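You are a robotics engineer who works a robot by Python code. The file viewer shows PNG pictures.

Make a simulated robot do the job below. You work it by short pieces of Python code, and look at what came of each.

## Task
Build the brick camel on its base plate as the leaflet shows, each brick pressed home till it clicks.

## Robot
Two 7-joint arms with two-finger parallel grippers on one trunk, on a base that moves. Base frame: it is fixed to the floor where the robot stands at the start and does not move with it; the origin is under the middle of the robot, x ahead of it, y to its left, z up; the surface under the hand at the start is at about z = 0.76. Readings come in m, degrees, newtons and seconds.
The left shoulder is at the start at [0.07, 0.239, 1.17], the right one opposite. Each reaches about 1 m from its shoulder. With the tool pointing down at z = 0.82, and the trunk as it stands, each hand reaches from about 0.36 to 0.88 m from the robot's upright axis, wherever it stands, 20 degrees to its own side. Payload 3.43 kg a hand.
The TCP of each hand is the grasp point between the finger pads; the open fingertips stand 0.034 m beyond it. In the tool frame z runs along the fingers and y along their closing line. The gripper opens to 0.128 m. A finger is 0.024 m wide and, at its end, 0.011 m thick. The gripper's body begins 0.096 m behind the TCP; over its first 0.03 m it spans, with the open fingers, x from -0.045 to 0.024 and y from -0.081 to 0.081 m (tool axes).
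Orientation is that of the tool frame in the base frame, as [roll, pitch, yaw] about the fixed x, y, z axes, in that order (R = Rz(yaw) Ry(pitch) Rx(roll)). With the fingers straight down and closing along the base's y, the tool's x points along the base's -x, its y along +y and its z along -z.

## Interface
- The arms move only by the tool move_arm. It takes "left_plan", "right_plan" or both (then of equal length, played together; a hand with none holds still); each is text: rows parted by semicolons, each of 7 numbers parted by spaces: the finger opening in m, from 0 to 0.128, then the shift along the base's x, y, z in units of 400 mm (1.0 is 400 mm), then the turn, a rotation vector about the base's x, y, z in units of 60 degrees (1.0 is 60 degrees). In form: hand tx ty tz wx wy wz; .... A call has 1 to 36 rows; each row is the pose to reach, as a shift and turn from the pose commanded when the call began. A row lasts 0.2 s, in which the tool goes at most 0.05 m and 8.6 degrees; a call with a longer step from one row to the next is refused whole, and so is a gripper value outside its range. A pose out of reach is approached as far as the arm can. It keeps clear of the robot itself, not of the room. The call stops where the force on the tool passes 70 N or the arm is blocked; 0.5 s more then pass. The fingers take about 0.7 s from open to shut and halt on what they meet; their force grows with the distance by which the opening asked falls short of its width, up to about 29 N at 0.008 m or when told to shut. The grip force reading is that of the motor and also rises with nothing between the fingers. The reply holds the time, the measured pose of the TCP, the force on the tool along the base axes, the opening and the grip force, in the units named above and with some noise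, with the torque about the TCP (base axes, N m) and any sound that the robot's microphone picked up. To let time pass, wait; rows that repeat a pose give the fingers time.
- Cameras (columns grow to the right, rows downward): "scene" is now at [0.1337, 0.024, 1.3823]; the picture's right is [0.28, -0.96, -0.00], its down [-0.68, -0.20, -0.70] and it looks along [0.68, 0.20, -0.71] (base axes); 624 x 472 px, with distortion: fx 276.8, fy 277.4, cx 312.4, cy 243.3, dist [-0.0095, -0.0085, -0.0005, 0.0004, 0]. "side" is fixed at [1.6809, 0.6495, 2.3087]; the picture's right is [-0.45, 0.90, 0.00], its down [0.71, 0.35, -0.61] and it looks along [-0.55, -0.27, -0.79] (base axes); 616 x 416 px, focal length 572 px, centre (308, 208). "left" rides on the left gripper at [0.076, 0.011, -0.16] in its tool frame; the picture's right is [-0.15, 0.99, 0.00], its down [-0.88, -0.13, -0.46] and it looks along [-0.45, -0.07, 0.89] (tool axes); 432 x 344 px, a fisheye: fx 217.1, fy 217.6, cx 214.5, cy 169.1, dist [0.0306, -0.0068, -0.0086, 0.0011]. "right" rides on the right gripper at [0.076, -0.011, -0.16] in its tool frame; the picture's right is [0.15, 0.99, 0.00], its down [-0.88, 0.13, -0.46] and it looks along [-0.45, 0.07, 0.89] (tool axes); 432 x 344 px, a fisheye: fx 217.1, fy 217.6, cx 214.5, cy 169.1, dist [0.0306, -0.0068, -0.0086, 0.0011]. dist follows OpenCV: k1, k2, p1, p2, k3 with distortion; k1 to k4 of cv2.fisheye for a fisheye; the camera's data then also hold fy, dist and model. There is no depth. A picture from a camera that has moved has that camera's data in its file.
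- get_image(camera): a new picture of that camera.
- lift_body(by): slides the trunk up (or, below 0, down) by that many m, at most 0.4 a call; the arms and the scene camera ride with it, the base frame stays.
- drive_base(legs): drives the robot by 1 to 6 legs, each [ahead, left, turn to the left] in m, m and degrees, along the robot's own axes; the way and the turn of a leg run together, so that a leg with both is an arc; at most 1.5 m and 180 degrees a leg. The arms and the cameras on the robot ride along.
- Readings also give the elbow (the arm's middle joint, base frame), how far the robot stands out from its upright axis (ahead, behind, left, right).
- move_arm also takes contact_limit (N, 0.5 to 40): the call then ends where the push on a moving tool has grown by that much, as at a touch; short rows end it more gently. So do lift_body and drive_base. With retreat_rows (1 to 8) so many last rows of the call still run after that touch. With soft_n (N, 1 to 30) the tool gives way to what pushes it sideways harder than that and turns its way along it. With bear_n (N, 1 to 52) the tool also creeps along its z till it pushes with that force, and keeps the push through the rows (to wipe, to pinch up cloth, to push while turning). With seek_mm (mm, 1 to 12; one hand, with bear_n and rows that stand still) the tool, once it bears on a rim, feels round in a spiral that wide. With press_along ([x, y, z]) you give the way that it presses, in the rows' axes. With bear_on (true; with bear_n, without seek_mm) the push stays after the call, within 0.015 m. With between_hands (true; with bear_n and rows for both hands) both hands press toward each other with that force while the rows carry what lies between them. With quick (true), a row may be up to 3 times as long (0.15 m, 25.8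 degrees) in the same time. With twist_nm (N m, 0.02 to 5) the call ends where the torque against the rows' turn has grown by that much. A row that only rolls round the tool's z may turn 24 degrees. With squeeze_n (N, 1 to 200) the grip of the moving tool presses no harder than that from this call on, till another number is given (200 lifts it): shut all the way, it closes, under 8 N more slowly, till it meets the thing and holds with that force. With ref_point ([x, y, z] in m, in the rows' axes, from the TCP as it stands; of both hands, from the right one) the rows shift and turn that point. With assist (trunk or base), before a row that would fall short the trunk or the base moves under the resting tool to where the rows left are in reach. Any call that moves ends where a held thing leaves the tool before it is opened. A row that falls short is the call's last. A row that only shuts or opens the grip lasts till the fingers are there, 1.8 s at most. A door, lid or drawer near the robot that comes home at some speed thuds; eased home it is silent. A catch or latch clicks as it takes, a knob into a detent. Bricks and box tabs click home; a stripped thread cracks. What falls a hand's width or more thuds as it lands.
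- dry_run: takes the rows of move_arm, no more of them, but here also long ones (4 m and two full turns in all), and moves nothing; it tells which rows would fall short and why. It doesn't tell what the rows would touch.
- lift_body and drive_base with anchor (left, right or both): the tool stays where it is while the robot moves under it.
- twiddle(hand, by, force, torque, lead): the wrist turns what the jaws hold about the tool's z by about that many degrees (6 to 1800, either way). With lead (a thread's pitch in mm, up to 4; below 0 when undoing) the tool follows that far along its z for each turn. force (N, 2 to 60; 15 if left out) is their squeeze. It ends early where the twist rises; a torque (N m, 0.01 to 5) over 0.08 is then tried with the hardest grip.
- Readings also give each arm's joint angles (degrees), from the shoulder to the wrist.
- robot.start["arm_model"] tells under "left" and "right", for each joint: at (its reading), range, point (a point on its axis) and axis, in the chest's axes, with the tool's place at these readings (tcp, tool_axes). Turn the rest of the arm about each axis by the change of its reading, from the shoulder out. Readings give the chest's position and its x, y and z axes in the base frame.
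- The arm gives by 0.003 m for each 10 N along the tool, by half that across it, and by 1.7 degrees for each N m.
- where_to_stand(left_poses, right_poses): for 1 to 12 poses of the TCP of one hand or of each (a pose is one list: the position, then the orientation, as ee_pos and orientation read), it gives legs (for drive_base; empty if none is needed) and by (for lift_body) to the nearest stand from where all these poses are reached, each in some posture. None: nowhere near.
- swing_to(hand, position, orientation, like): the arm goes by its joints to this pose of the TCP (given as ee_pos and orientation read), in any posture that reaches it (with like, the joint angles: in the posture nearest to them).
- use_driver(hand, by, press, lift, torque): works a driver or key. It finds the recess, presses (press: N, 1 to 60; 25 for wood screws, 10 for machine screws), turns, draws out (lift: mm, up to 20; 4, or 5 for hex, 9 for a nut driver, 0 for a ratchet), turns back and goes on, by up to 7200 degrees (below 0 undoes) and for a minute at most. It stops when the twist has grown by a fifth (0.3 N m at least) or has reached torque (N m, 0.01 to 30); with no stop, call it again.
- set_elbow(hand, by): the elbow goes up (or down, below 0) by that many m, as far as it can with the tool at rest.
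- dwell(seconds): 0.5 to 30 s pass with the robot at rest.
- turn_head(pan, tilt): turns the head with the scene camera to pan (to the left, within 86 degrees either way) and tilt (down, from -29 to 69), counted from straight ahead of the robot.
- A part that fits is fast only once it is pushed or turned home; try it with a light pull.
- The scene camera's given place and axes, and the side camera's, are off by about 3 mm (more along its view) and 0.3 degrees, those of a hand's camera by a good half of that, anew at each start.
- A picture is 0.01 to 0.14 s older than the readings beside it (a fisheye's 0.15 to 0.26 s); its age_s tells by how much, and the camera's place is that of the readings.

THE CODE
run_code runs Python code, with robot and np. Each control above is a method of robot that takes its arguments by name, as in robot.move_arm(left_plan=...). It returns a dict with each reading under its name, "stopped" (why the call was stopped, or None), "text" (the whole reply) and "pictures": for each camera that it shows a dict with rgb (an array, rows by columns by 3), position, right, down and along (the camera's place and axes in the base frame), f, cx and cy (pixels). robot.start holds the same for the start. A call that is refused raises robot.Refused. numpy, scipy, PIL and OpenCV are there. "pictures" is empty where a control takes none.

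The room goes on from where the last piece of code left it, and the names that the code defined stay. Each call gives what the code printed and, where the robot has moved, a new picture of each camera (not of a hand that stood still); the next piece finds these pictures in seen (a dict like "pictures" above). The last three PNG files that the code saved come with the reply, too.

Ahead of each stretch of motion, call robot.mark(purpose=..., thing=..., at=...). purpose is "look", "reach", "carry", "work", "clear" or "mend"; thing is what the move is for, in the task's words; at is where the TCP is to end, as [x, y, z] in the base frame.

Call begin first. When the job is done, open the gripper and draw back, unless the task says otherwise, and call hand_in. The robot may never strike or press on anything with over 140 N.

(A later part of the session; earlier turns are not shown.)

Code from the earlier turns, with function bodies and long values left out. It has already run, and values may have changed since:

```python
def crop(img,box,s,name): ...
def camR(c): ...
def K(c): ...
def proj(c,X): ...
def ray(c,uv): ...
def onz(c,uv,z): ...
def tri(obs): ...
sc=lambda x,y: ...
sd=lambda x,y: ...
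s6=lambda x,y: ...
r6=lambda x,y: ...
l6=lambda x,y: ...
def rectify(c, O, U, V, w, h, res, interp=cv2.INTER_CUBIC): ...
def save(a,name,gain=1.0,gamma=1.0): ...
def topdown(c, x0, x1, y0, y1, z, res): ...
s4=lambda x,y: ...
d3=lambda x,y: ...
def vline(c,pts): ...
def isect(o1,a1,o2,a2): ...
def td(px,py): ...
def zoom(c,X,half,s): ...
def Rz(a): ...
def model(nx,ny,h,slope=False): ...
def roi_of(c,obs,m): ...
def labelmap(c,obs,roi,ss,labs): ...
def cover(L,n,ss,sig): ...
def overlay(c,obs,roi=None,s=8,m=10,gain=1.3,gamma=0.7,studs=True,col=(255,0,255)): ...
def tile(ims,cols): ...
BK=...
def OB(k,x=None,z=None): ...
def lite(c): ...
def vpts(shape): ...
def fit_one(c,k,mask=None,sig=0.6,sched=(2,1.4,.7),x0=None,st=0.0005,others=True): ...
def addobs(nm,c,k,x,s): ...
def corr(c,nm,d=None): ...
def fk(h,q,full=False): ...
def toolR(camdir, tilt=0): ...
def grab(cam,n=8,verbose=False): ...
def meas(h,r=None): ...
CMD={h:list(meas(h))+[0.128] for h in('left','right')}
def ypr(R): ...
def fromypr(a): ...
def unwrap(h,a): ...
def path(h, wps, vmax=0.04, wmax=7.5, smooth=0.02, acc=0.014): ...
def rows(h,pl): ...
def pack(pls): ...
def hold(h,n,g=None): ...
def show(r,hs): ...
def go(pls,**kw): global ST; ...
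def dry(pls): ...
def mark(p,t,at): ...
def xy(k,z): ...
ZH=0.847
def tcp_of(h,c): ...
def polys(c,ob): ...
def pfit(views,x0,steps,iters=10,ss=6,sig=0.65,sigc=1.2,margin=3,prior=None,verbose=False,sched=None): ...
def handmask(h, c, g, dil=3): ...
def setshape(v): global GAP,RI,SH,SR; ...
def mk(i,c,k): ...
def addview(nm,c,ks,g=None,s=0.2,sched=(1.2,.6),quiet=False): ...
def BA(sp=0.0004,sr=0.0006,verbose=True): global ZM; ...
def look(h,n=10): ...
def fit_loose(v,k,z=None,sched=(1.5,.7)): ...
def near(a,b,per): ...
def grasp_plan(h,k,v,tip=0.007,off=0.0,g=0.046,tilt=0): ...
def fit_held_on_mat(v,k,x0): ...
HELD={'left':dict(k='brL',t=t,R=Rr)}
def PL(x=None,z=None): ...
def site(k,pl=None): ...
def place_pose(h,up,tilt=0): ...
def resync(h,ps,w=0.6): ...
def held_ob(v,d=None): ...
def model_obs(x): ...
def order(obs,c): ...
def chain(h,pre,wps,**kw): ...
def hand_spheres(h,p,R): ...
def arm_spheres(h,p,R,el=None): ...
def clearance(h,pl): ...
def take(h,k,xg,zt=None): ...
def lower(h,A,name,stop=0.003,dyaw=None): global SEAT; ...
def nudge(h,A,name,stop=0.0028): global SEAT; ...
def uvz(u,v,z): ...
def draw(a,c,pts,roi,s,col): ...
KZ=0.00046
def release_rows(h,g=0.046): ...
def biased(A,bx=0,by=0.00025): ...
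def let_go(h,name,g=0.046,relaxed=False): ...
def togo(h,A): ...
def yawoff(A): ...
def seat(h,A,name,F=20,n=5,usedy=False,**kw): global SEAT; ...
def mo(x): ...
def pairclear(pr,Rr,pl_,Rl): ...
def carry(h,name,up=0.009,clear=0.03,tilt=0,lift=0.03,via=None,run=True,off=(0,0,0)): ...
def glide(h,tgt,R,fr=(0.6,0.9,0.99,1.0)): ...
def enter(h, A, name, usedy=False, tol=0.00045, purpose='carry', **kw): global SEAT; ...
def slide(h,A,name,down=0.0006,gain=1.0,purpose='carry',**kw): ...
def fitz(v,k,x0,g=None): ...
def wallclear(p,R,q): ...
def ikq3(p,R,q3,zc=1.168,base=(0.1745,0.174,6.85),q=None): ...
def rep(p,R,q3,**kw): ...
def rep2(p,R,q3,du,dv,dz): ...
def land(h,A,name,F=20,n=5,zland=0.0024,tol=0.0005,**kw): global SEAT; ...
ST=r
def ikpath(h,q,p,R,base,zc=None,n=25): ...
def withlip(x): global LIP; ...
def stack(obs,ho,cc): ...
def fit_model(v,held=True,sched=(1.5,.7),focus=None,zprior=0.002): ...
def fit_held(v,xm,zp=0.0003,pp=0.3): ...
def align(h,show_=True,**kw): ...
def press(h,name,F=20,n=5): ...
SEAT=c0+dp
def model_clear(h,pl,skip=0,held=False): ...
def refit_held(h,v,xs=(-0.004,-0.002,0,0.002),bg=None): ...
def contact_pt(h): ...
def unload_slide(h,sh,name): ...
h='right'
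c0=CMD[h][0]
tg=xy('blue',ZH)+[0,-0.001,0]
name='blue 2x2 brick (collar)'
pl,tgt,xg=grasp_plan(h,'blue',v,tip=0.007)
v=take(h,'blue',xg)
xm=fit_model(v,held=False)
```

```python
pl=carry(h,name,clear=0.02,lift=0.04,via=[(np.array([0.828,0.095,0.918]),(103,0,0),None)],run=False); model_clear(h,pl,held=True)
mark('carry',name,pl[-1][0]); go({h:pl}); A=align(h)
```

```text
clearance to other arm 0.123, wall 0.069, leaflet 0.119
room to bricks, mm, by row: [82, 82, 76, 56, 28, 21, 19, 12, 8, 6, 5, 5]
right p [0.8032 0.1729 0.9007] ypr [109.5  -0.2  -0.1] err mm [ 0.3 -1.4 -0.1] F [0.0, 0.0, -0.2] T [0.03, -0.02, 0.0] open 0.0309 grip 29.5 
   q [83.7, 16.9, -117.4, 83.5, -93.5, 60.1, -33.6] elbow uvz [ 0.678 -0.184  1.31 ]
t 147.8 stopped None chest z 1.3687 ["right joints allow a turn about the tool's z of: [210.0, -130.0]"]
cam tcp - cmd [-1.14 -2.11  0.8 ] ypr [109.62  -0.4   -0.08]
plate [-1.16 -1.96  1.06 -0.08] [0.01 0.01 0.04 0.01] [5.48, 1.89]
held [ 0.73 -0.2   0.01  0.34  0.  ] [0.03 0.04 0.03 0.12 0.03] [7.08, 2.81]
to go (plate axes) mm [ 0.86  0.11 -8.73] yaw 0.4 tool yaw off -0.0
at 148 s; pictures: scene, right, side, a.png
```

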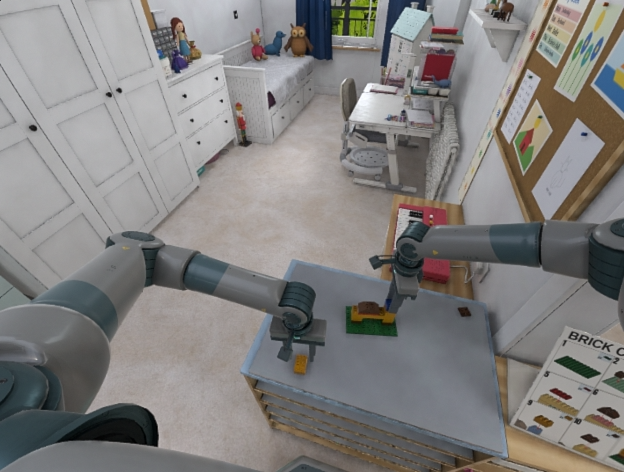

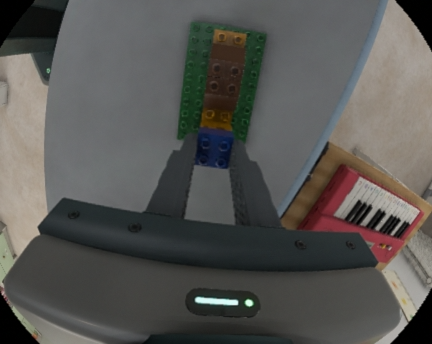

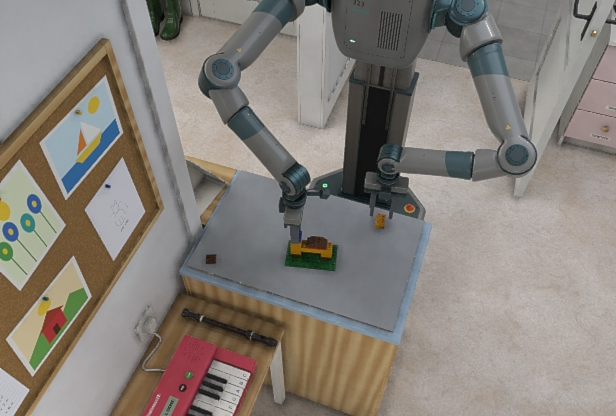

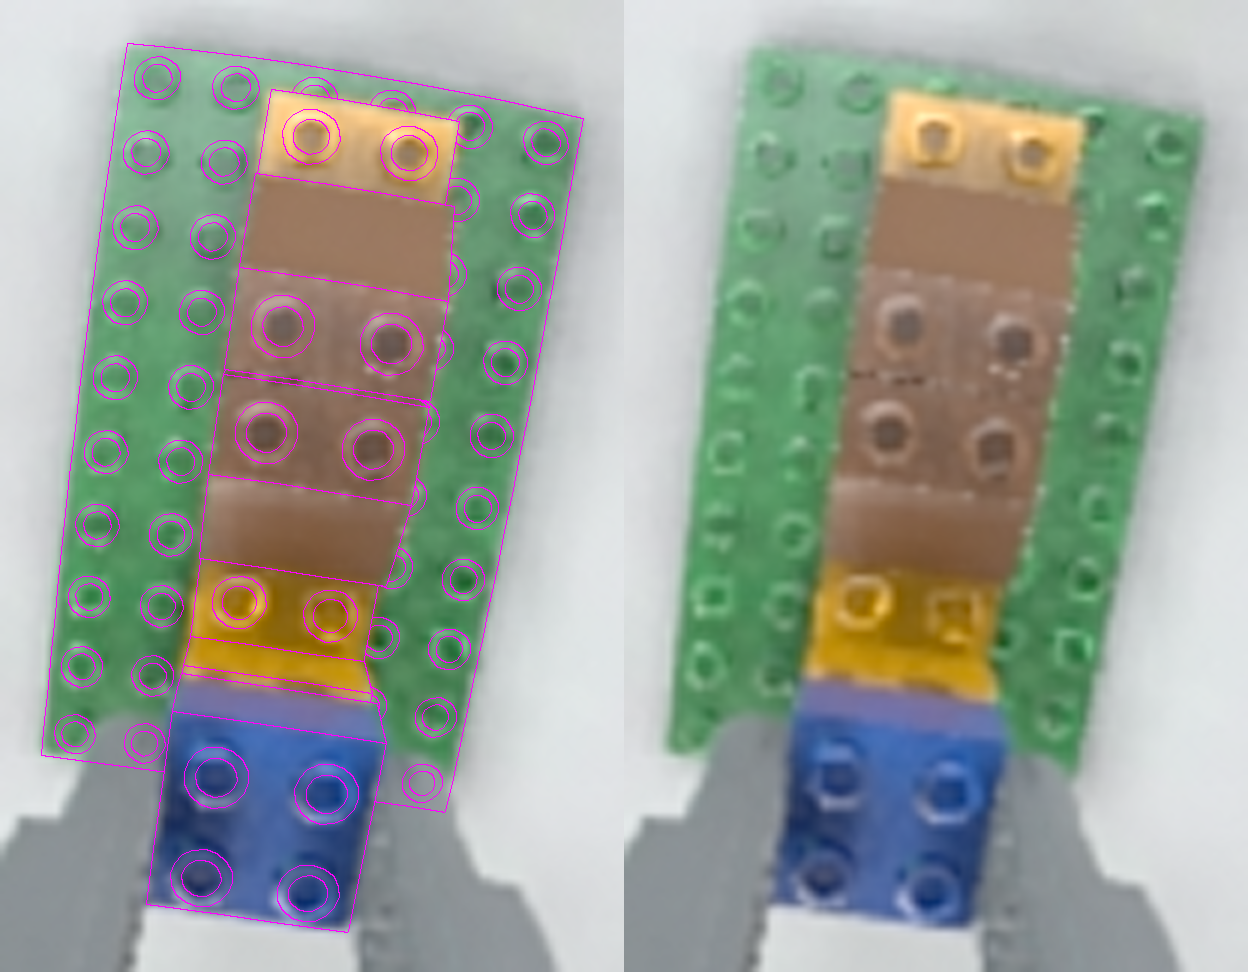

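```python
def touchdown(h,A,name,bias,zland):
    global SEAT
    dp=A['dp']+Rz(A['xm'][3])@np.r_[bias,0]; c0=CMD[h][0]; SEAT=c0+dp; dy=yawoff(A); R=Rz(dy*0.8 if abs(dy)>0.3 else 0)@CMD[h][1]
    z0=-dp[2]; lat=np.array([dp[0],dp[1],0])
    pl=[(c0+lat*f+[0,0,z-z0],R,0.0) for f,z in((0.7,z0-0.0007),(1,max(z0-0.0025,zland+0.0037)),(1,zland+0.0024),(1,zland+0.0011),(1,zland+0.0002),(1,zland))]
    mark('carry',name,pl[-1][0]); go({h:pl}); return contact_off(h,align(h,show_=False))
def contact_off(h,A,slope=0.39):
    m=A['dp']@Rz(A['xm'][3]); s=1 if h=='right' else -1
    A['off']=np.array([m[0]+s*slope*(m[2]+0.0038)-{'right':0.00015,'left':0.0}[h],m[1]+0.0004]); print('>> at touch, off',(A['off']*1000).round(2),'Fz',ST[h+'_contact_force'][2]); return A
def trim(h,A,name,down=0.0005):
    tgt=CMD[h][0]+Rz(A['xm'][3])@np.r_[A['off'],-down]; mark('carry',name,tgt)
    go({h:glide(h,tgt,CMD[h][1],(0.6,0.95,1.0))}); return contact_off(h,align(h,show_=False))
A=touchdown(h,A,name,[0.0007,0.00045],0.001)
```

```text
right p [0.8036 0.1716 0.8957] ypr [109.6  -0.2  -0.1] err mm [-0.3 -1.4  2.7] F [-1.3, -0.8, 5.5] T [-0.07, 0.05, 0.04] open 0.0309 grip 29.1 
   q [83.2, 16.8, -117.4, 82.8, -93.6, 59.8, -34.2] elbow uvz [ 0.68  -0.183  1.306]
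t 149.0 stopped None chest z 1.3683 ["right joints allow a turn about the tool's z of: [210.0, -130.0]"]
cam tcp - cmd [-1.55 -1.96  3.72] ypr [109.68  -0.33  -0.  ]
plate [-1.01 -2.62  1.98 -0.28] [0.01 0.01 0.04 0.01] [5.51, 1.96]
held [ 0.72 -0.2   0.    0.7  -0.  ] [0.03 0.04 0.03 0.11 0.03] [7.07, 2.99]
to go (plate axes) mm [ 0.19 -0.31 -3.01] yaw 0.5 tool yaw off -0.26
>> at touch, off [0.35 0.09] Fz 5.5
at 149 s; pictures: scene, right, side
```

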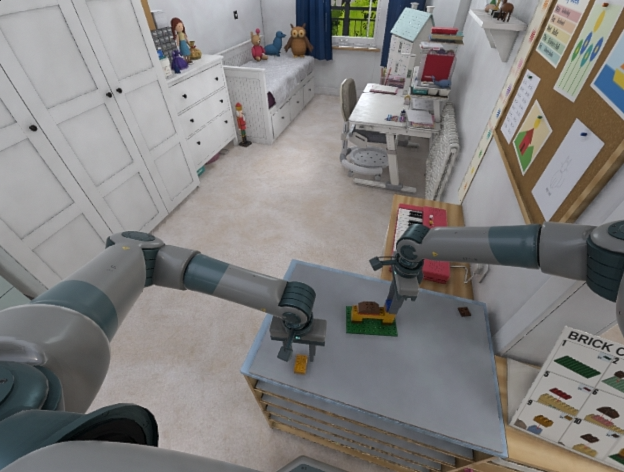

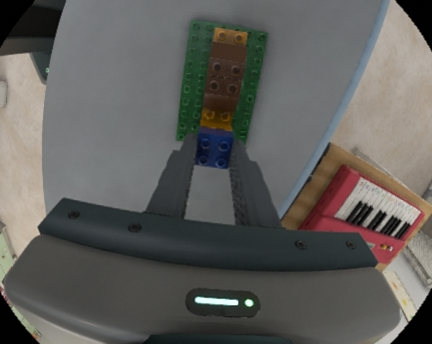

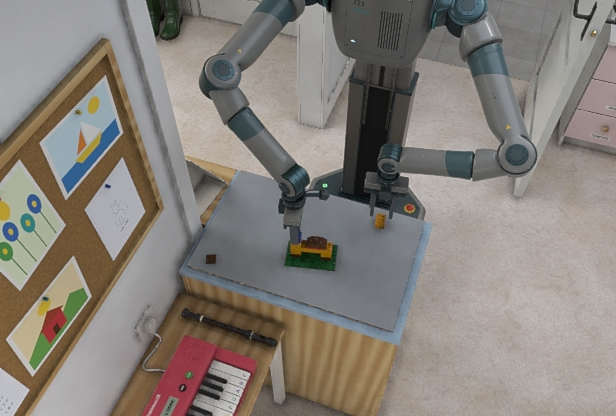

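```python
A['off']=np.array([0.0006,0.0]); A=trim(h,A,name,down=-0.0009)
if np.linalg.norm(A['off'])<0.00045:
    print('click',press(h,name,F=20,n=5)); print(contact_pt(h)); A3=align(h)
```

```text
right p [0.8037 0.1716 0.8957] ypr [109.7  -0.3  -0. ] err mm [-0.4 -0.8  1.8] F [-3.3, -0.5, 4.5] T [-0.03, 0.08, 0.05] open 0.0309 grip 29.0 
   q [83.2, 16.9, -117.4, 82.8, -93.5, 59.8, -34.3] elbow uvz [ 0.68  -0.183  1.306]
t 149.7 stopped None chest z 1.3682 ["right joints allow a turn about the tool's z of: [210.0, -130.0]"]
cam tcp - cmd [-1.63 -1.42  2.81] ypr [109.72  -0.4    0.05]
plate [-0.96 -2.52  2.27 -0.21] [0.01 0.01 0.04 0.01] [5.5, 2.01]
held [ 0.76 -0.19  0.    0.74  0.01] [0.03 0.04 0.03 0.11 0.03] [7.08, 2.7]
to go (plate axes) mm [ 0.14 -0.24 -2.71] yaw 0.58 tool yaw off -0.22
>> at touch, off [0.41 0.16] Fz 4.5
right p [0.8039 0.172  0.8942] ypr [109.8   0.1   0.2] err mm [-0.2 -0.4  0.3] F [-3.6, -1.9, 19.6] T [-0.05, 0.21, 0.02] open 0.0309 grip 28.7 
   q [82.7, 16.4, -117.4, 81.8, -93.4, 60.0, -34.8] elbow uvz [ 0.679 -0.178  1.303]
t 150.9 stopped None chest z 1.3688 ["right joints allow a turn about the tool's z of: [210.0, -130.0]", 'heard: click']
click True
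[-2.9382 -3.4314]
cam tcp - cmd [-2.88 -1.09 -2.75] ypr [109.72   0.02   0.11]
plate [-2.02 -2.44 -0.39 -0.33] [0.01 0.01 0.04 0.01] [5.32, 1.97]
held [ 0.69 -0.13  0.01  0.47  0.  ] [0.03 0.04 0.03 0.1  0.03] [6.55, 2.58]
to go (plate axes) mm [ 0.08 -0.27  0.21] yaw 0.19 tool yaw off -0.35
at 151 s; pictures: scene, right, side, a.png
```

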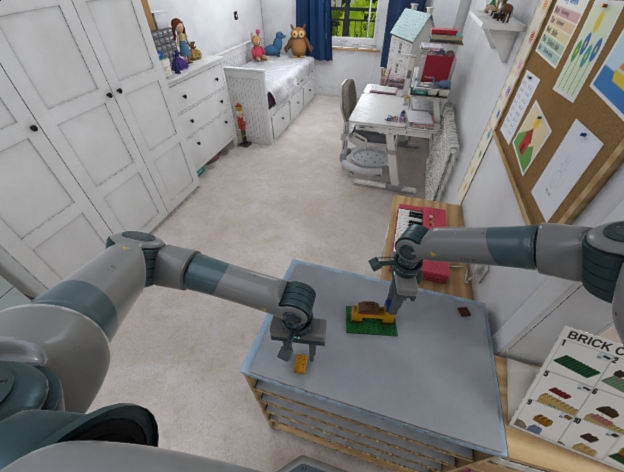

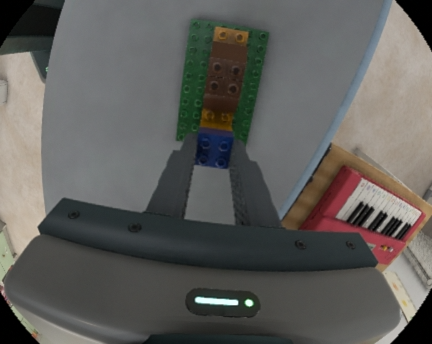

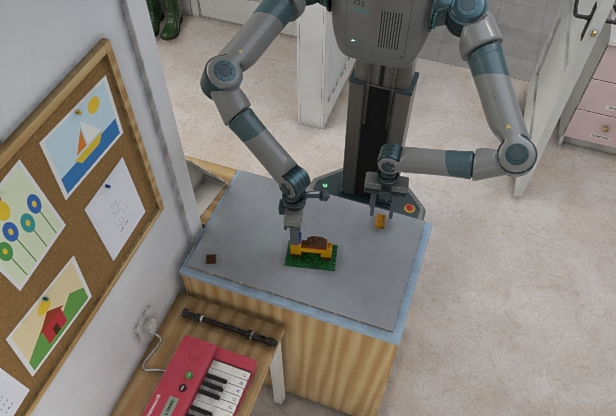

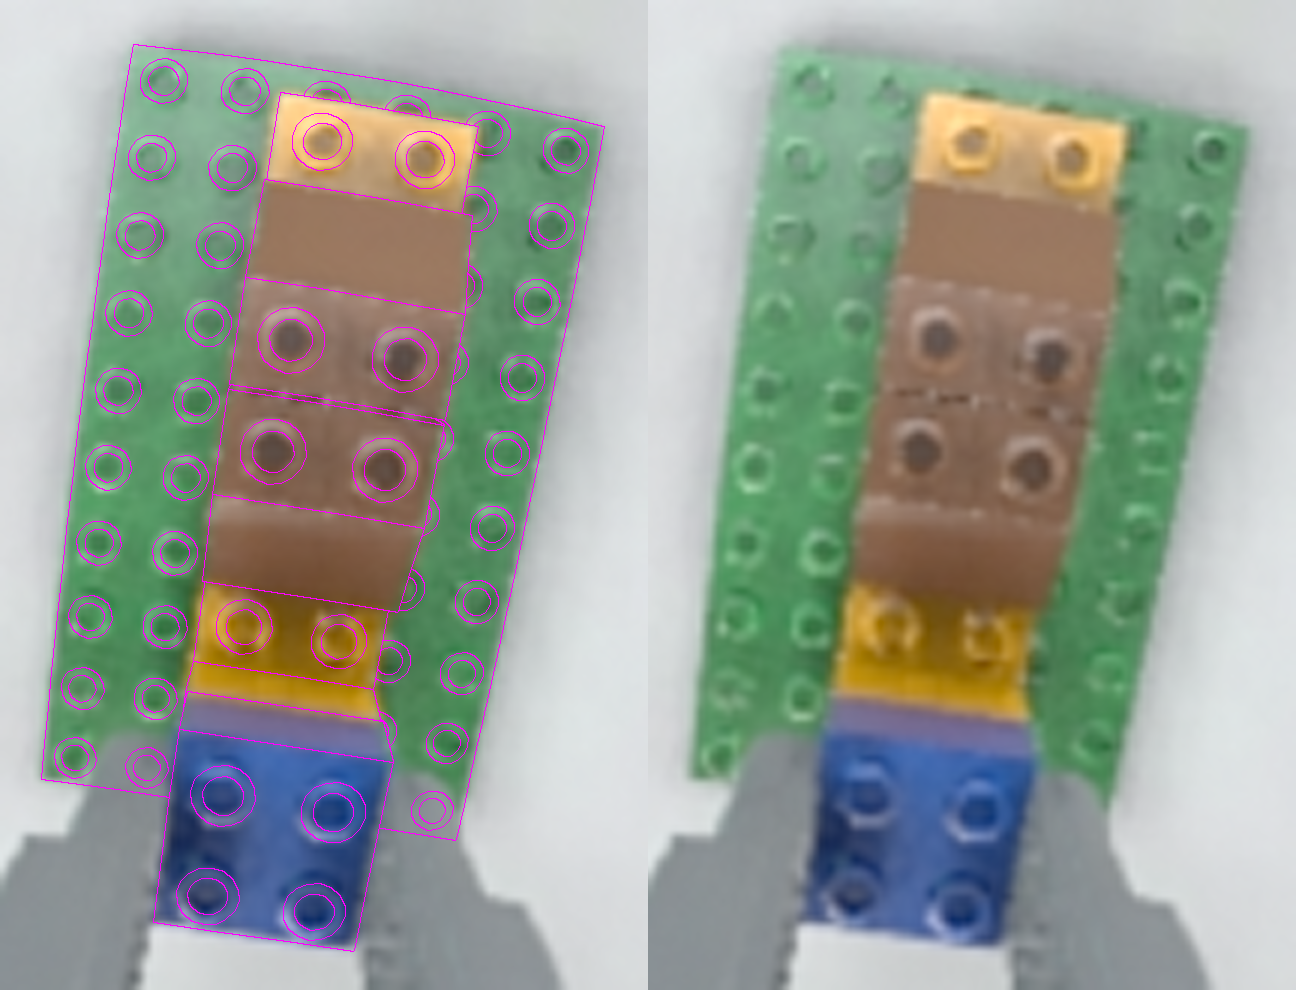

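```python
h='right'; let_go(h,name); c0=CMD[h][0]; BK['plate'][1:4]=[0.7876,0.2180,-70.55]
BK['plB'][1:4]=[0.9408,-0.0612,28.7]; TILT=6
R=toolR(118.7,TILT); tg=xy('plB',0.7705)-0.07*R[:,2]
pl=path(h,[(c0+[0,0,0.03],None,None),(np.r_[(c0*0.45+tg*0.55)[:2],c0[2]+0.01],(114,4,0),0.044),(tg-0.02*R[:,2],(118.7,TILT,0),0.044),(tg,(118.7,TILT,0),0.044)],smooth=0.016)
model_clear(h,pl); q=ST['right_joint angles']
for p_,R_,g_ in pl[-6:]+[(tg+0.037*R[:,2],R,0)]: print(p_,wallclear(p_,R_,q))
dry({h:pl+[(tg+0.038*R[:,2],R,0.044)]})
```

```text
right p [0.8017 0.1712 0.8916] ypr [109.8   0.1  -0.3] err mm [-2.4 -1.2 -2. ] F [0.7, -0.6, 0.0] T [0.02, 0.01, 0.0] open 0.0453 grip 0.0 
   q [82.9, 16.8, -117.6, 83.0, -94.4, 59.6, -33.7] elbow uvz [ 0.679 -0.187  1.304]
t 152.0 stopped None chest z 1.3678 ["right joints allow a turn about the tool's z of: [210.0, -130.0]"]
room to bricks, mm, by row: [5, 6, 10, 32, 69, 105, 86, 62, 50, 36, 27]
[0.8836 0.0353 0.8973] ('forearm axis-casing 0.086 leaflet 0.217 body 0.124', array([  83.,   25., -119.,   73.,  -91.,   61.,  -57.]), array([ 0.661, -0.245,  1.308]))
[0.9014 0.0055 0.8847] ('forearm axis-casing 0.074 leaflet 0.198 body 0.092', array([  82.,   26., -119.,   69.,  -90.,   60.,  -64.]), array([ 0.657, -0.251,  1.298]))
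[ 0.9188 -0.0237  0.8724] ('forearm axis-casing 0.061 leaflet 0.180 body 0.060', array([  80.,   27., -118.,   63.,  -89.,   59.,  -71.]), array([ 0.654, -0.254,  1.287]))
[ 0.9319 -0.0456  0.863 ] ('forearm axis-casing 0.051 leaflet 0.168 body 0.037', array([  79.,   27., -118.,   58.,  -88.,   58.,  -76.]), array([ 0.652, -0.254,  1.277]))
[ 0.9368 -0.0539  0.8491] ('forearm axis-casing 0.049 leaflet 0.156 body 0.028', array([  77.,   26., -117.,   55.,  -87.,   57.,  -79.]), array([ 0.651, -0.249,  1.265]))
[ 0.9373 -0.0548  0.8401] ('forearm axis-casing 0.051 leaflet 0.150 body 0.027', array([  76.,   25., -117.,   53.,  -87.,   57.,  -80.]), array([ 0.65 , -0.245,  1.258]))
[ 0.9391 -0.0582  0.8033] ('forearm axis-casing 0.059 leaflet 0.126 body 0.023', array([  72.,   23., -116.,   45.,  -86.,   55.,  -85.]), array([ 0.648, -0.225,  1.227]))
{'right': 12} every row is in reach
at 152 s; pictures: scene, right, side
```

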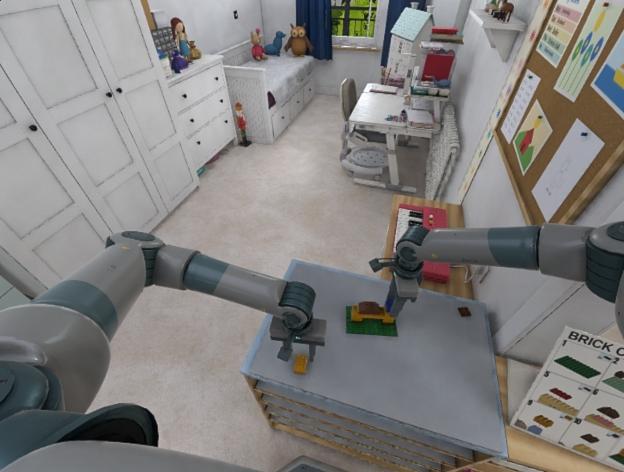

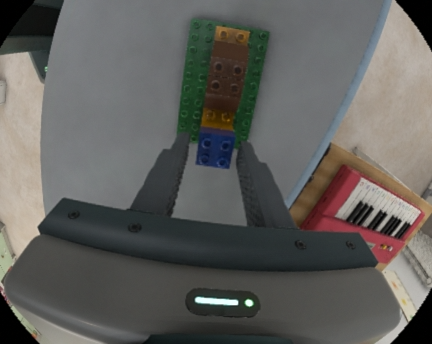

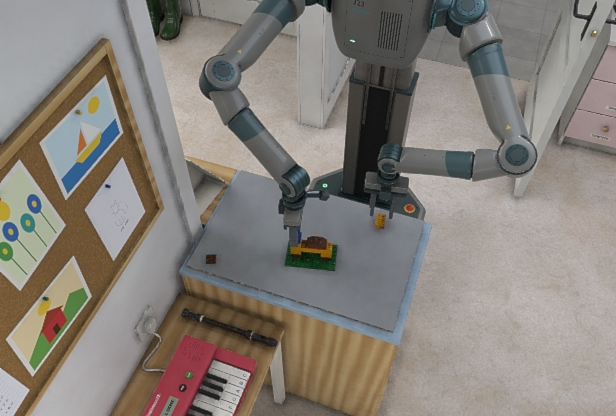

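```python
R=toolR(118.7,10); tg=xy('plB',0.7705)-0.059*R[:,2]
pl=path(h,[(c0+[0,0,0.03],None,None),(np.r_[(c0*0.45+tg*0.55)[:2],c0[2]+0.0],(114,8,0),0.044),(tg-0.018*R[:,2],(118.7,11,0),0.044),(tg,(118.7,10,0),0.044)],smooth=0.016)
model_clear(h,pl); print([wallclear(p_,R_,q)[0][20:25] for p_,R_,g_ in pl])
mark('reach','brown 2x2 plate (top of the head)',tg); go({h:pl}); print(wallclear(*meas(h),ST['right_joint angles']))
h='left'; name='yellow 2x3 brick (head)'; v=look(h); resync(h,[v['p'],meas(h)[0]],0.5); pl,tgt,xg=grasp_plan(h,'y23',v,tip=0.007,off=-0.007)
mark('reach',name,tgt); r=go({h:pl+[(pl[-1][0],pl[-1][1],0.0)]})
v=take(h,'y23',xg); HELD[h]['t'][2]-=0.0007
```

```text
room to bricks, mm, by row: [5, 6, 8, 31, 67, 102, 79, 52, 38, 24, 15]
['0.159', '0.151', '0.135', '0.121', '0.108', '0.096', '0.086', '0.076', '0.067', '0.064', '0.064']
right p [ 0.9379 -0.0531  0.8285] ypr [118.9  10.   -0.1] err mm [ 2.  -0.9 -0.1] F [-0.2, -0.5, 0.1] T [-0.01, 0.01, 0.02] open 0.0446 grip 0.1 
   q [75.7, 24.1, -118.8, 54.0, -91.8, 56.1, -75.1] elbow uvz [ 0.648 -0.235  1.253]
t 154.9 stopped None chest z 1.3695 ["right joints allow a turn about the tool's z of: [240.0, -90.0]"]
('forearm axis-casing 0.064 leaflet 0.148 body 0.035', array([  75.,   24., -119.,   53.,  -92.,   56.,  -76.]), array([ 0.653, -0.233,  1.252]))
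resync [ 0.6681 -0.3776  0.2243]
fit y23 [ 0.6  -0.88 -0.48] [6.03, 2.27]
shift [  0.165    0.6218 -46.0243] turn -0.5016074253470322
left p [0.5758 0.367  0.8082] ypr [195.7  -0.2   0.1] err mm [ 1.  -0.1 -1. ] F [0.2, 0.5, -0.2] T [0.02, 0.0, -0.04] open 0.0306 grip 28.9 
   q [54.1, 35.7, -99.4, 112.9, -130.0, 75.4, -86.2] elbow uvz [0.556 0.619 1.149]
t 157.1 stopped None chest z 1.3695 ["left joints allow a turn about the tool's z of: [110.0, -310.0]"]
cam tcp - cmd [ 1.76 -0.16 -0.85] read [ 1.03 -0.08 -1.  ]
moved [ 2.03 -0.19 -0.15] in tool [ 6.12 -1.   40.57] rel yaw -179.83 [10.01, 4.9]
at 157 s; pictures: scene, right, left, side, b.png
```

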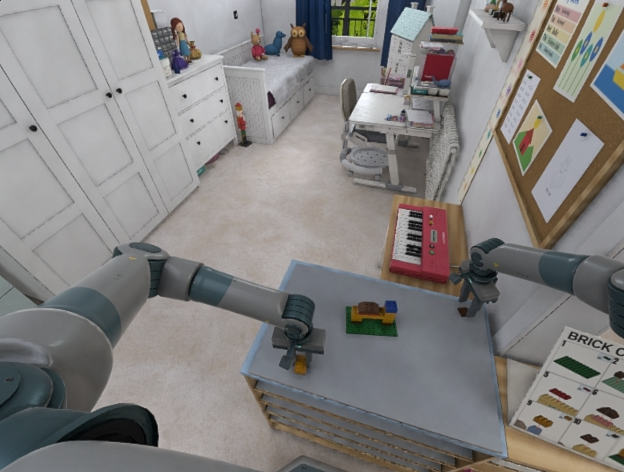

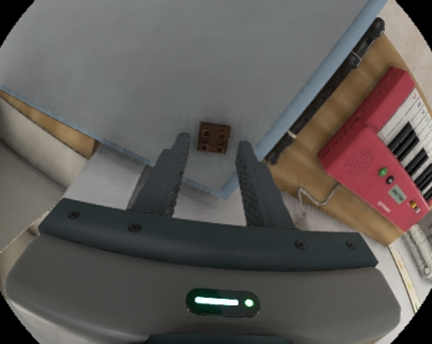

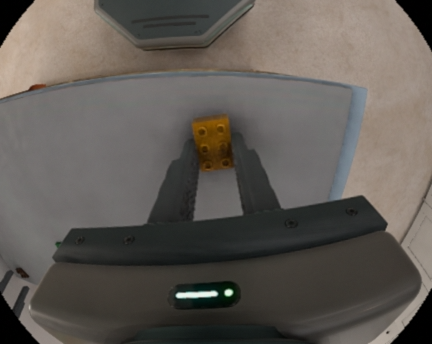

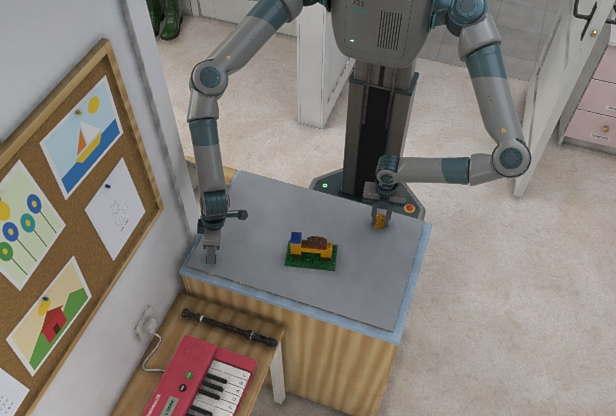

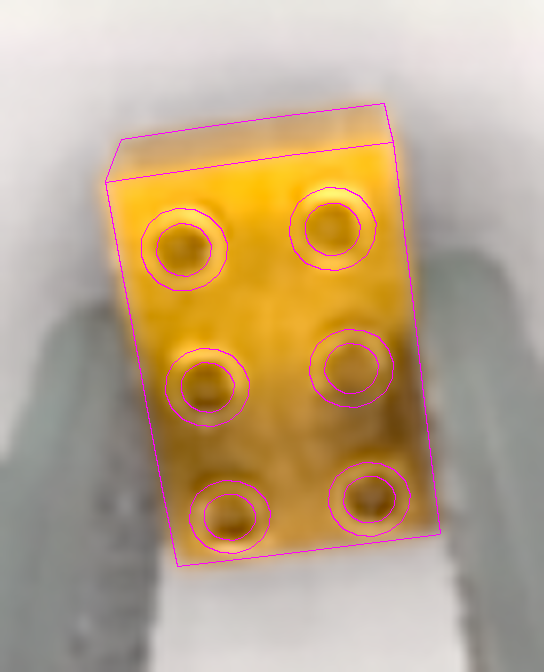

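```python
pl=carry(h,name,clear=0.02,lift=0.04,via=[(np.array([0.675,0.275,0.94]),(245,0,0),None)],run=False); model_clear(h,pl,held=True); dry({h:pl})
mark('carry',name,pl[-1][0]); go({h:pl}); A=align(h)
```

```text
clearance to other arm 0.047, wall 0.210, leaflet 0.233
room to bricks, mm, by row: [140, 140, 127, 116, 109, 97, 85, 73, 60, 46, 38, 26, 21, 21, 20, 12, 8, 6, 5, 5]
{'left': 20} every row is in reach
left p [0.8048 0.17   0.9193] ypr [289.4   0.    0.4] err mm [ 1.5 -0.6 -0.2] F [0.3, 0.2, -0.7] T [0.02, -0.02, 0.0] open 0.0306 grip 30.0 
   q [61.3, 1.4, -76.7, 69.9, -121.7, 90.4, -12.5] elbow uvz [0.643 0.37  1.173]
t 161.9 stopped None chest z 1.3696 ["left joints allow a turn about the tool's z of: [160.0, -210.0]"]
cam tcp - cmd [ 0.77 -1.24 -1.96] ypr [289.27  -0.29   0.4 ]
plate [ 0.43 -0.82  1.37 -0.05] [0.03 0.04 0.09 0.03] [6.04, 1.93]
held [ 0.27 -0.2  -0.01  1.23 -0.02] [0.04 0.03 0.03 0.11 0.03] [10.58, 4.61]
to go (plate axes) mm [-0.99 -0.7  -5.72] yaw 1.53 tool yaw off 0.13
at 162 s; pictures: scene, left, side, a.png
```

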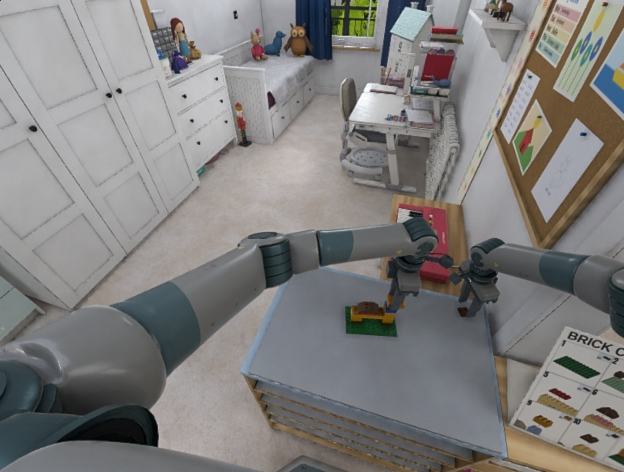

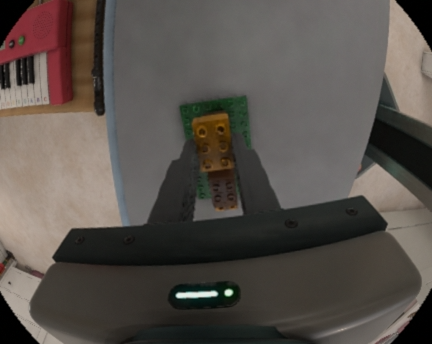

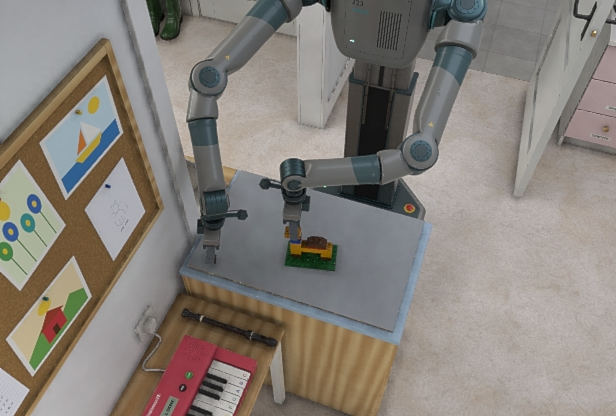

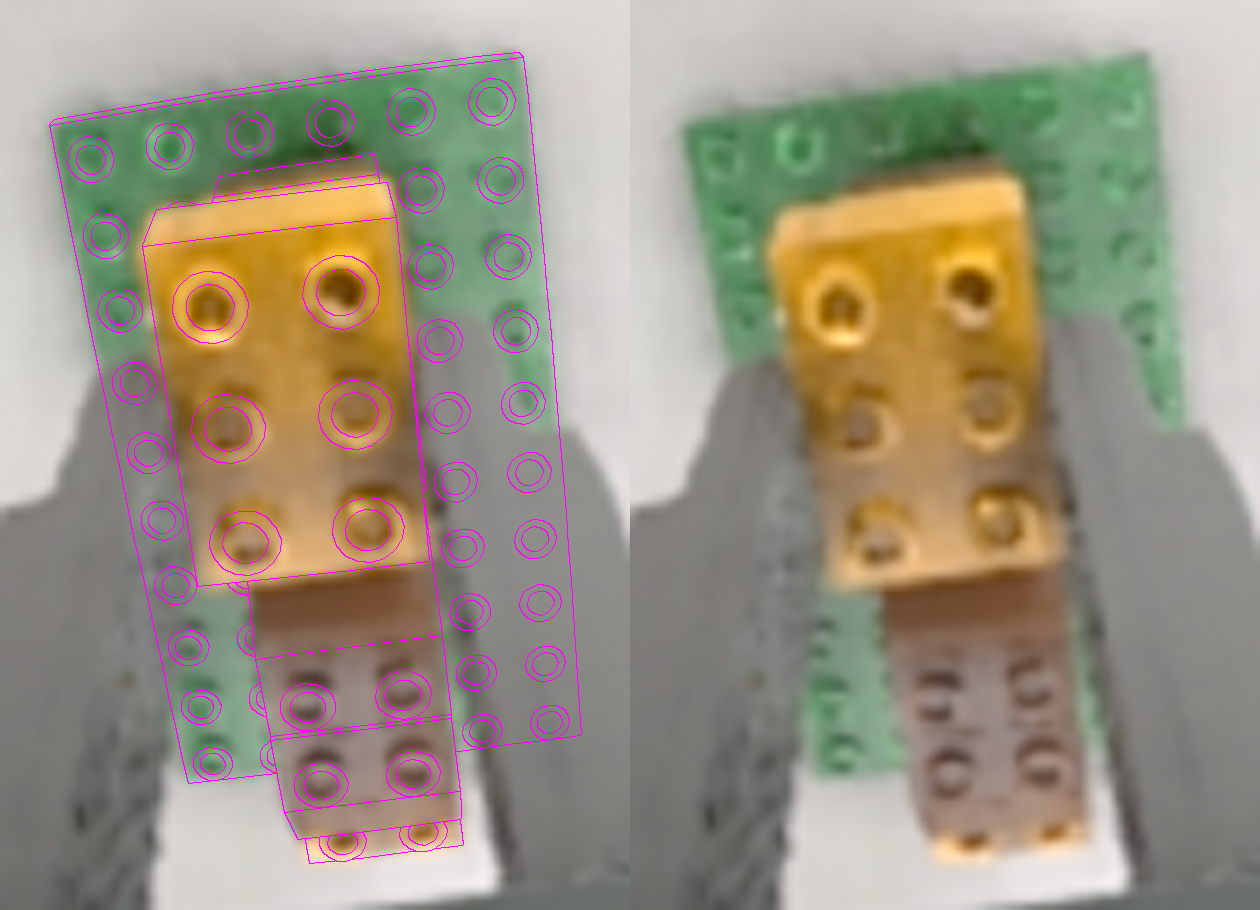

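```python
def fit_held(v,xm,zp=0.0003,pp=0.3):
    cc=v['cc']; m=handmask(v['h'],v['c'],0.032,dil=1); bg=model_obs(xm); k=HELD[v['h']]['k']
    d,sd_,rms=pfit([(lambda d:(cc,stack(bg,[held_ob(v,d)],cc)),m,[k])],np.zeros(5),[3e-4,3e-4,6e-4,np.degrees(3e-4/(0.008*BK[k][0][0])),1.5],sched=[.7],prior=[.003,.001,zp*.1,0.04,pp*.1],margin=2)
    print('held',(d*[1000,1000,1000,1,1]).round(2),rms); return d
A=align(h,show_=False)
A=touchdown(h,A,name,[-0.0003,0.0004],0.0009)
```

```text
cam tcp - cmd [ 0.77 -1.24 -1.96] ypr [289.27  -0.29   0.4 ]
plate [ 0.46 -0.99  1.78 -0.04] [0.03 0.05 0.09 0.03] [6.08, 1.95]
held [ 0.25  0.15 -0.02  0.03 -0.02] [10.7, 4.68]
to go (plate axes) mm [-0.79 -0.36 -5.32] yaw 0.34 tool yaw off 0.14
left p [0.8032 0.1722 0.9144] ypr [289.4   0.    0.4] err mm [ 0.3  0.5 -0.6] F [1.4, -0.4, 0.9] T [0.03, 0.02, 0.04] open 0.0306 grip 29.4 
   q [61.0, 1.4, -76.9, 69.8, -121.9, 90.1, -12.6] elbow uvz [0.642 0.373 1.17 ]
t 163.4 stopped None chest z 1.3696 ["left joints allow a turn about the tool's z of: [160.0, -210.0]"]
cam tcp - cmd [ 1.39 -0.55 -1.02] ypr [289.28  -0.26   0.38]
plate [ 1.75 -0.99  1.81 -0.16] [0.03 0.04 0.08 0.03] [6.03, 1.81]
held [ 0.34  0.17 -0.02  0.02 -0.03] [10.04, 4.11]
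to go (plate axes) mm [ 1.09 -0.08 -1.81] yaw 0.2 tool yaw off 0.01
>> at touch, off [0.31 0.32] Fz 0.9
at 163 s; pictures: scene, left, side
```

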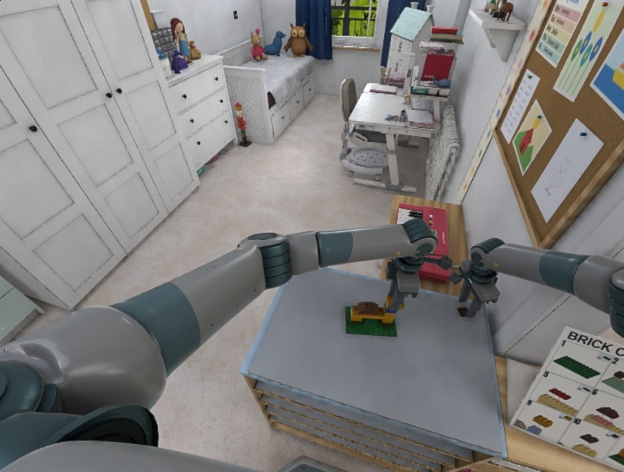

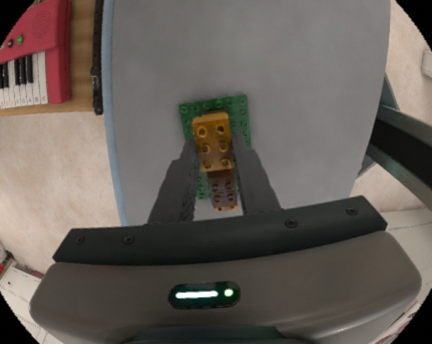

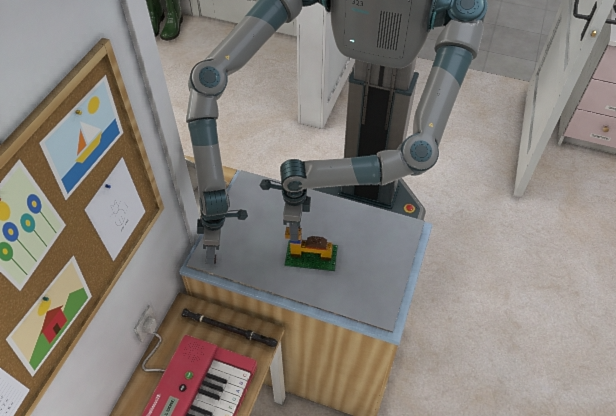

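```python
A['off']=np.array([0.0004,0.0003]); A=trim(h,A,name,down=0.0014); print(contact_pt(h))
```

```text
left p [0.8032 0.1721 0.9142] ypr [289.4   0.1   0.4] err mm [-0.2  0.7  0.6] F [-0.4, 1.9, 4.5] T [0.02, 0.01, -0.02] open 0.0306 grip 28.7 
   q [61.0, 1.3, -77.0, 69.6, -121.9, 90.0, -12.6] elbow uvz [0.642 0.373 1.17 ]
t 164.1 stopped None chest z 1.3697 ["left joints allow a turn about the tool's z of: [160.0, -210.0]"]
cam tcp - cmd [ 0.98 -0.36  0.18] ypr [289.28  -0.19   0.41]
plate [ 1.79 -0.97  1.86 -0.09] [0.03 0.04 0.08 0.03] [6.0, 1.85]
held [ 0.26  0.17 -0.02  0.03 -0.02] [10.21, 4.2]
to go (plate axes) mm [ 1.14  0.04 -1.54] yaw 0.28 tool yaw off 0.08
>> at touch, off [0.26 0.44] Fz 4.5
[ 6.003 -3.879]
at 164 s; pictures: scene, side
```

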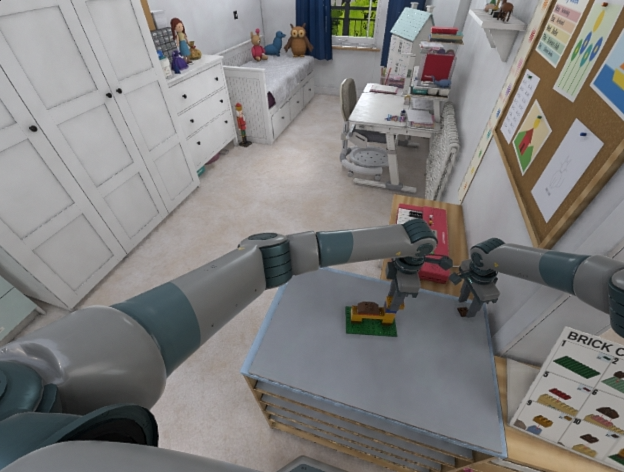

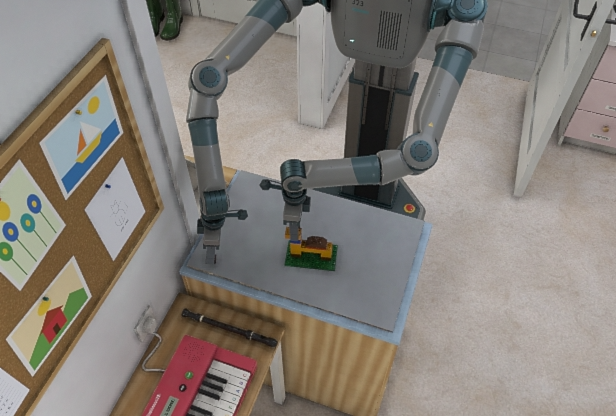

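```python
print('click',press(h,name,F=20,n=5)); print(contact_pt(h)); A3=align(h)
```

```text
left p [0.8038 0.1707 0.9104] ypr [289.4   0.    0.3] err mm [ 0.4 -0.7 -3.2] F [-1.2, 3.0, 20.1] T [0.1, 0.18, 0.02] open 0.0306 grip 28.8 
   q [60.9, 1.0, -77.1, 68.5, -121.9, 89.5, -13.2] elbow uvz [0.639 0.366 1.165]
t 165.3 stopped None chest z 1.3698 ["left joints allow a turn about the tool's z of: [160.0, -210.0]", 'heard: click']
click True
[-7.3881 -7.5246]
cam tcp - cmd [-0.95 -0.26 -2.47] ypr [289.31  -0.13   0.24]
plate [-0.39 -1.34  3.77 -0.08] [0.03 0.04 0.08 0.03] [6.07, 1.9]
held [ 0.33  0.14 -0.02  0.03 -0.03] [9.77, 4.05]
to go (plate axes) mm [ 1.48 -0.25  3.02] yaw 0.26 tool yaw off 0.06
at 165 s; pictures: scene, left, side, a.png
```

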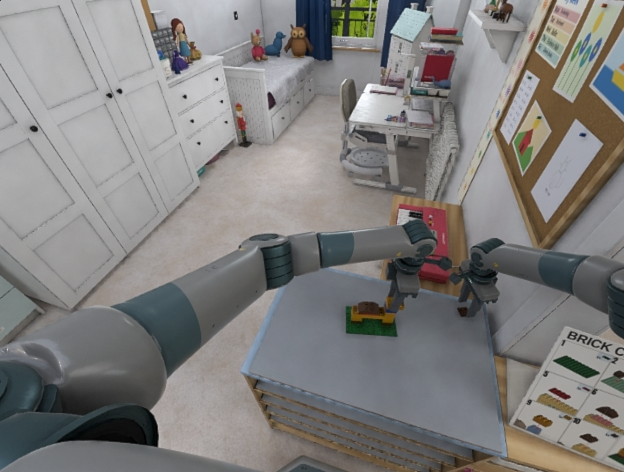

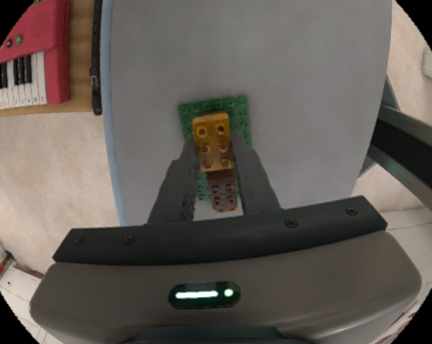

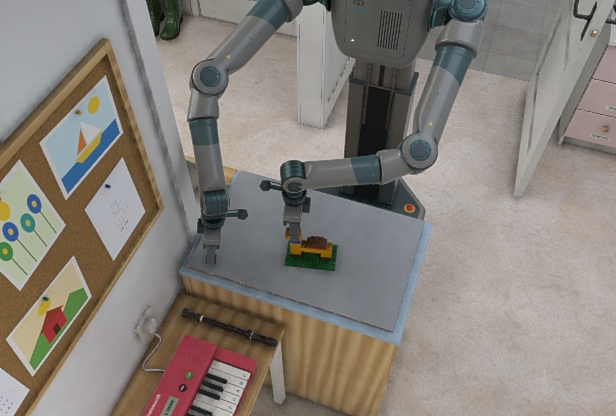

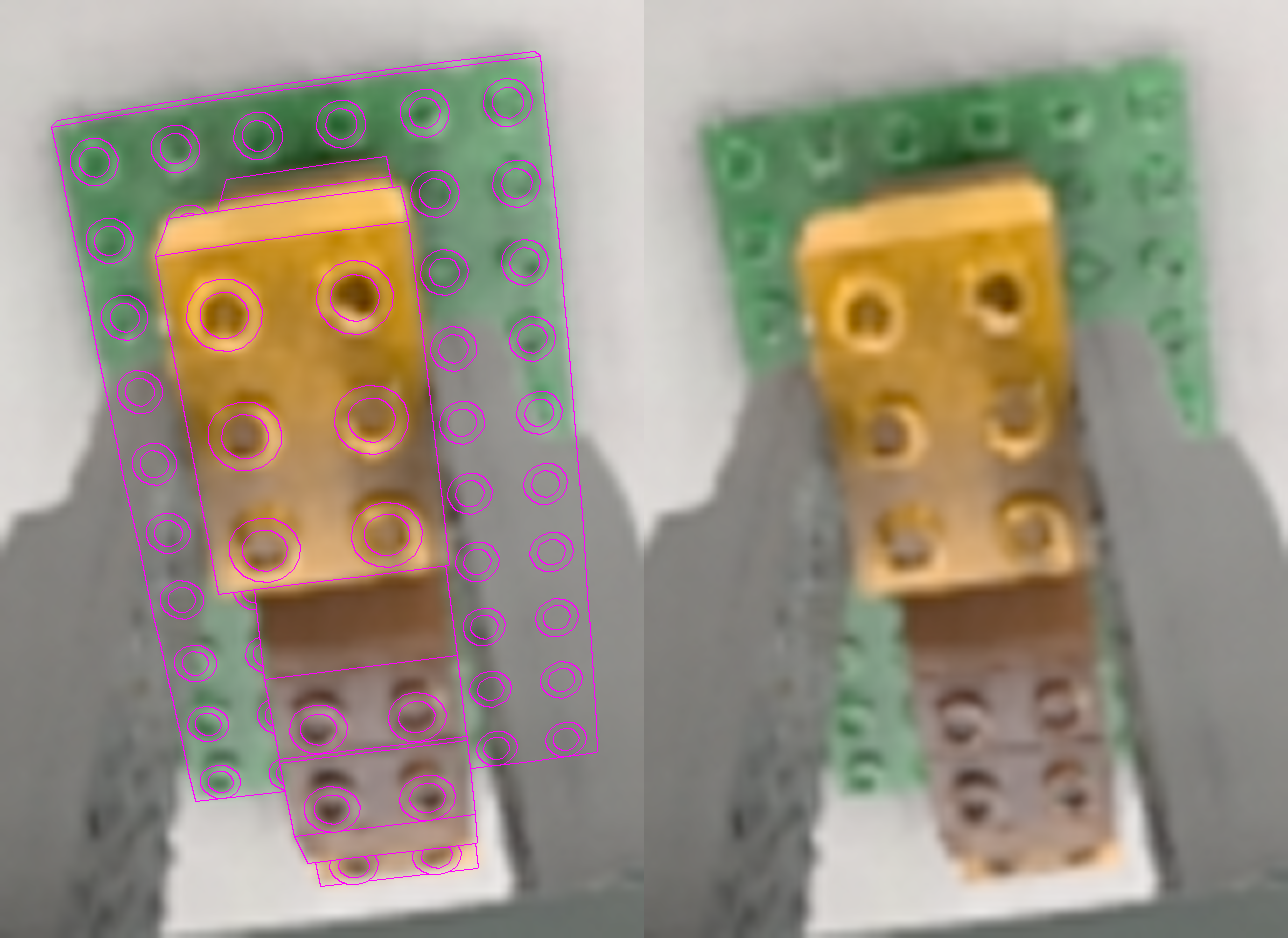

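```python
h='left'; let_go(h,name); c0=CMD[h][0]; BK['plate'][1:4]=[0.7875,0.2172,-70.6]
tg=np.array([0.67,0.47,0.99]); pl=path(h,[(c0+[0,0,0.04],None,None),(tg,(275,0,0),0.07)]); model_clear(h,pl); clearance(h,pl)
mark('clear',name,tg); go({h:pl})
h='right'; name='brown 2x2 plate (top of the head)'; TILT=6
v=look(h); resync(h,[v['p'],meas(h)[0]],0.5); pl,tgt,xg=grasp_plan(h,'plB',v,tip=0.0055,g=0.042,tilt=TILT)
q=ST['right_joint angles']; print([wallclear(p_,R_,q)[0] for p_,R_,g_ in pl])
```

```text
left p [0.804  0.1703 0.9106] ypr [289.3   0.1   0.3] err mm [ 0.6 -1.1  0.8] F [-0.3, -0.1, 0.3] T [0.0, 0.03, 0.0] open 0.0456 grip 0.0 
   q [61.0, 1.2, -77.2, 69.2, -121.8, 89.8, -12.8] elbow uvz [0.641 0.369 1.17 ]
t 166.5 stopped None chest z 1.3693 ["left joints allow a turn about the tool's z of: [160.0, -210.0]"]
room to bricks, mm, by row: [7, 7, 23, 36, 65, 72, 91, 119, 151, 182, 205, 219]
clearance to other arm 0.048, wall 0.210, leaflet 0.235
left p [0.67   0.4711 0.9921] ypr [275.1   0.1   0.2] err mm [0.  1.1 2.1] F [-1.3, 0.5, -0.6] T [-0.01, 0.01, -0.01] open 0.0702 grip 0.0 
   q [59.5, 46.3, -71.9, 115.0, -111.1, 94.0, -27.2] elbow uvz [0.541 0.682 1.216]
t 170.1 stopped None chest z 1.3684 ["left joints allow a turn about the tool's z of: [150.0, -210.0]"]
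resync [ 0.6207  0.1775 -0.254 ]
fit plB [-0.12  0.34  0.06] [4.01, 0.72]
shift [  2.7286  -5.6262 -20.8359] turn -0.19312431864931057
['forearm axis-casing 0.057 leaflet 0.140 body 0.028', 'forearm axis-casing 0.056 leaflet 0.131 body 0.024', 'forearm axis-casing 0.058 leaflet 0.128 body 0.024']
at 170 s; pictures: scene, left, side
```

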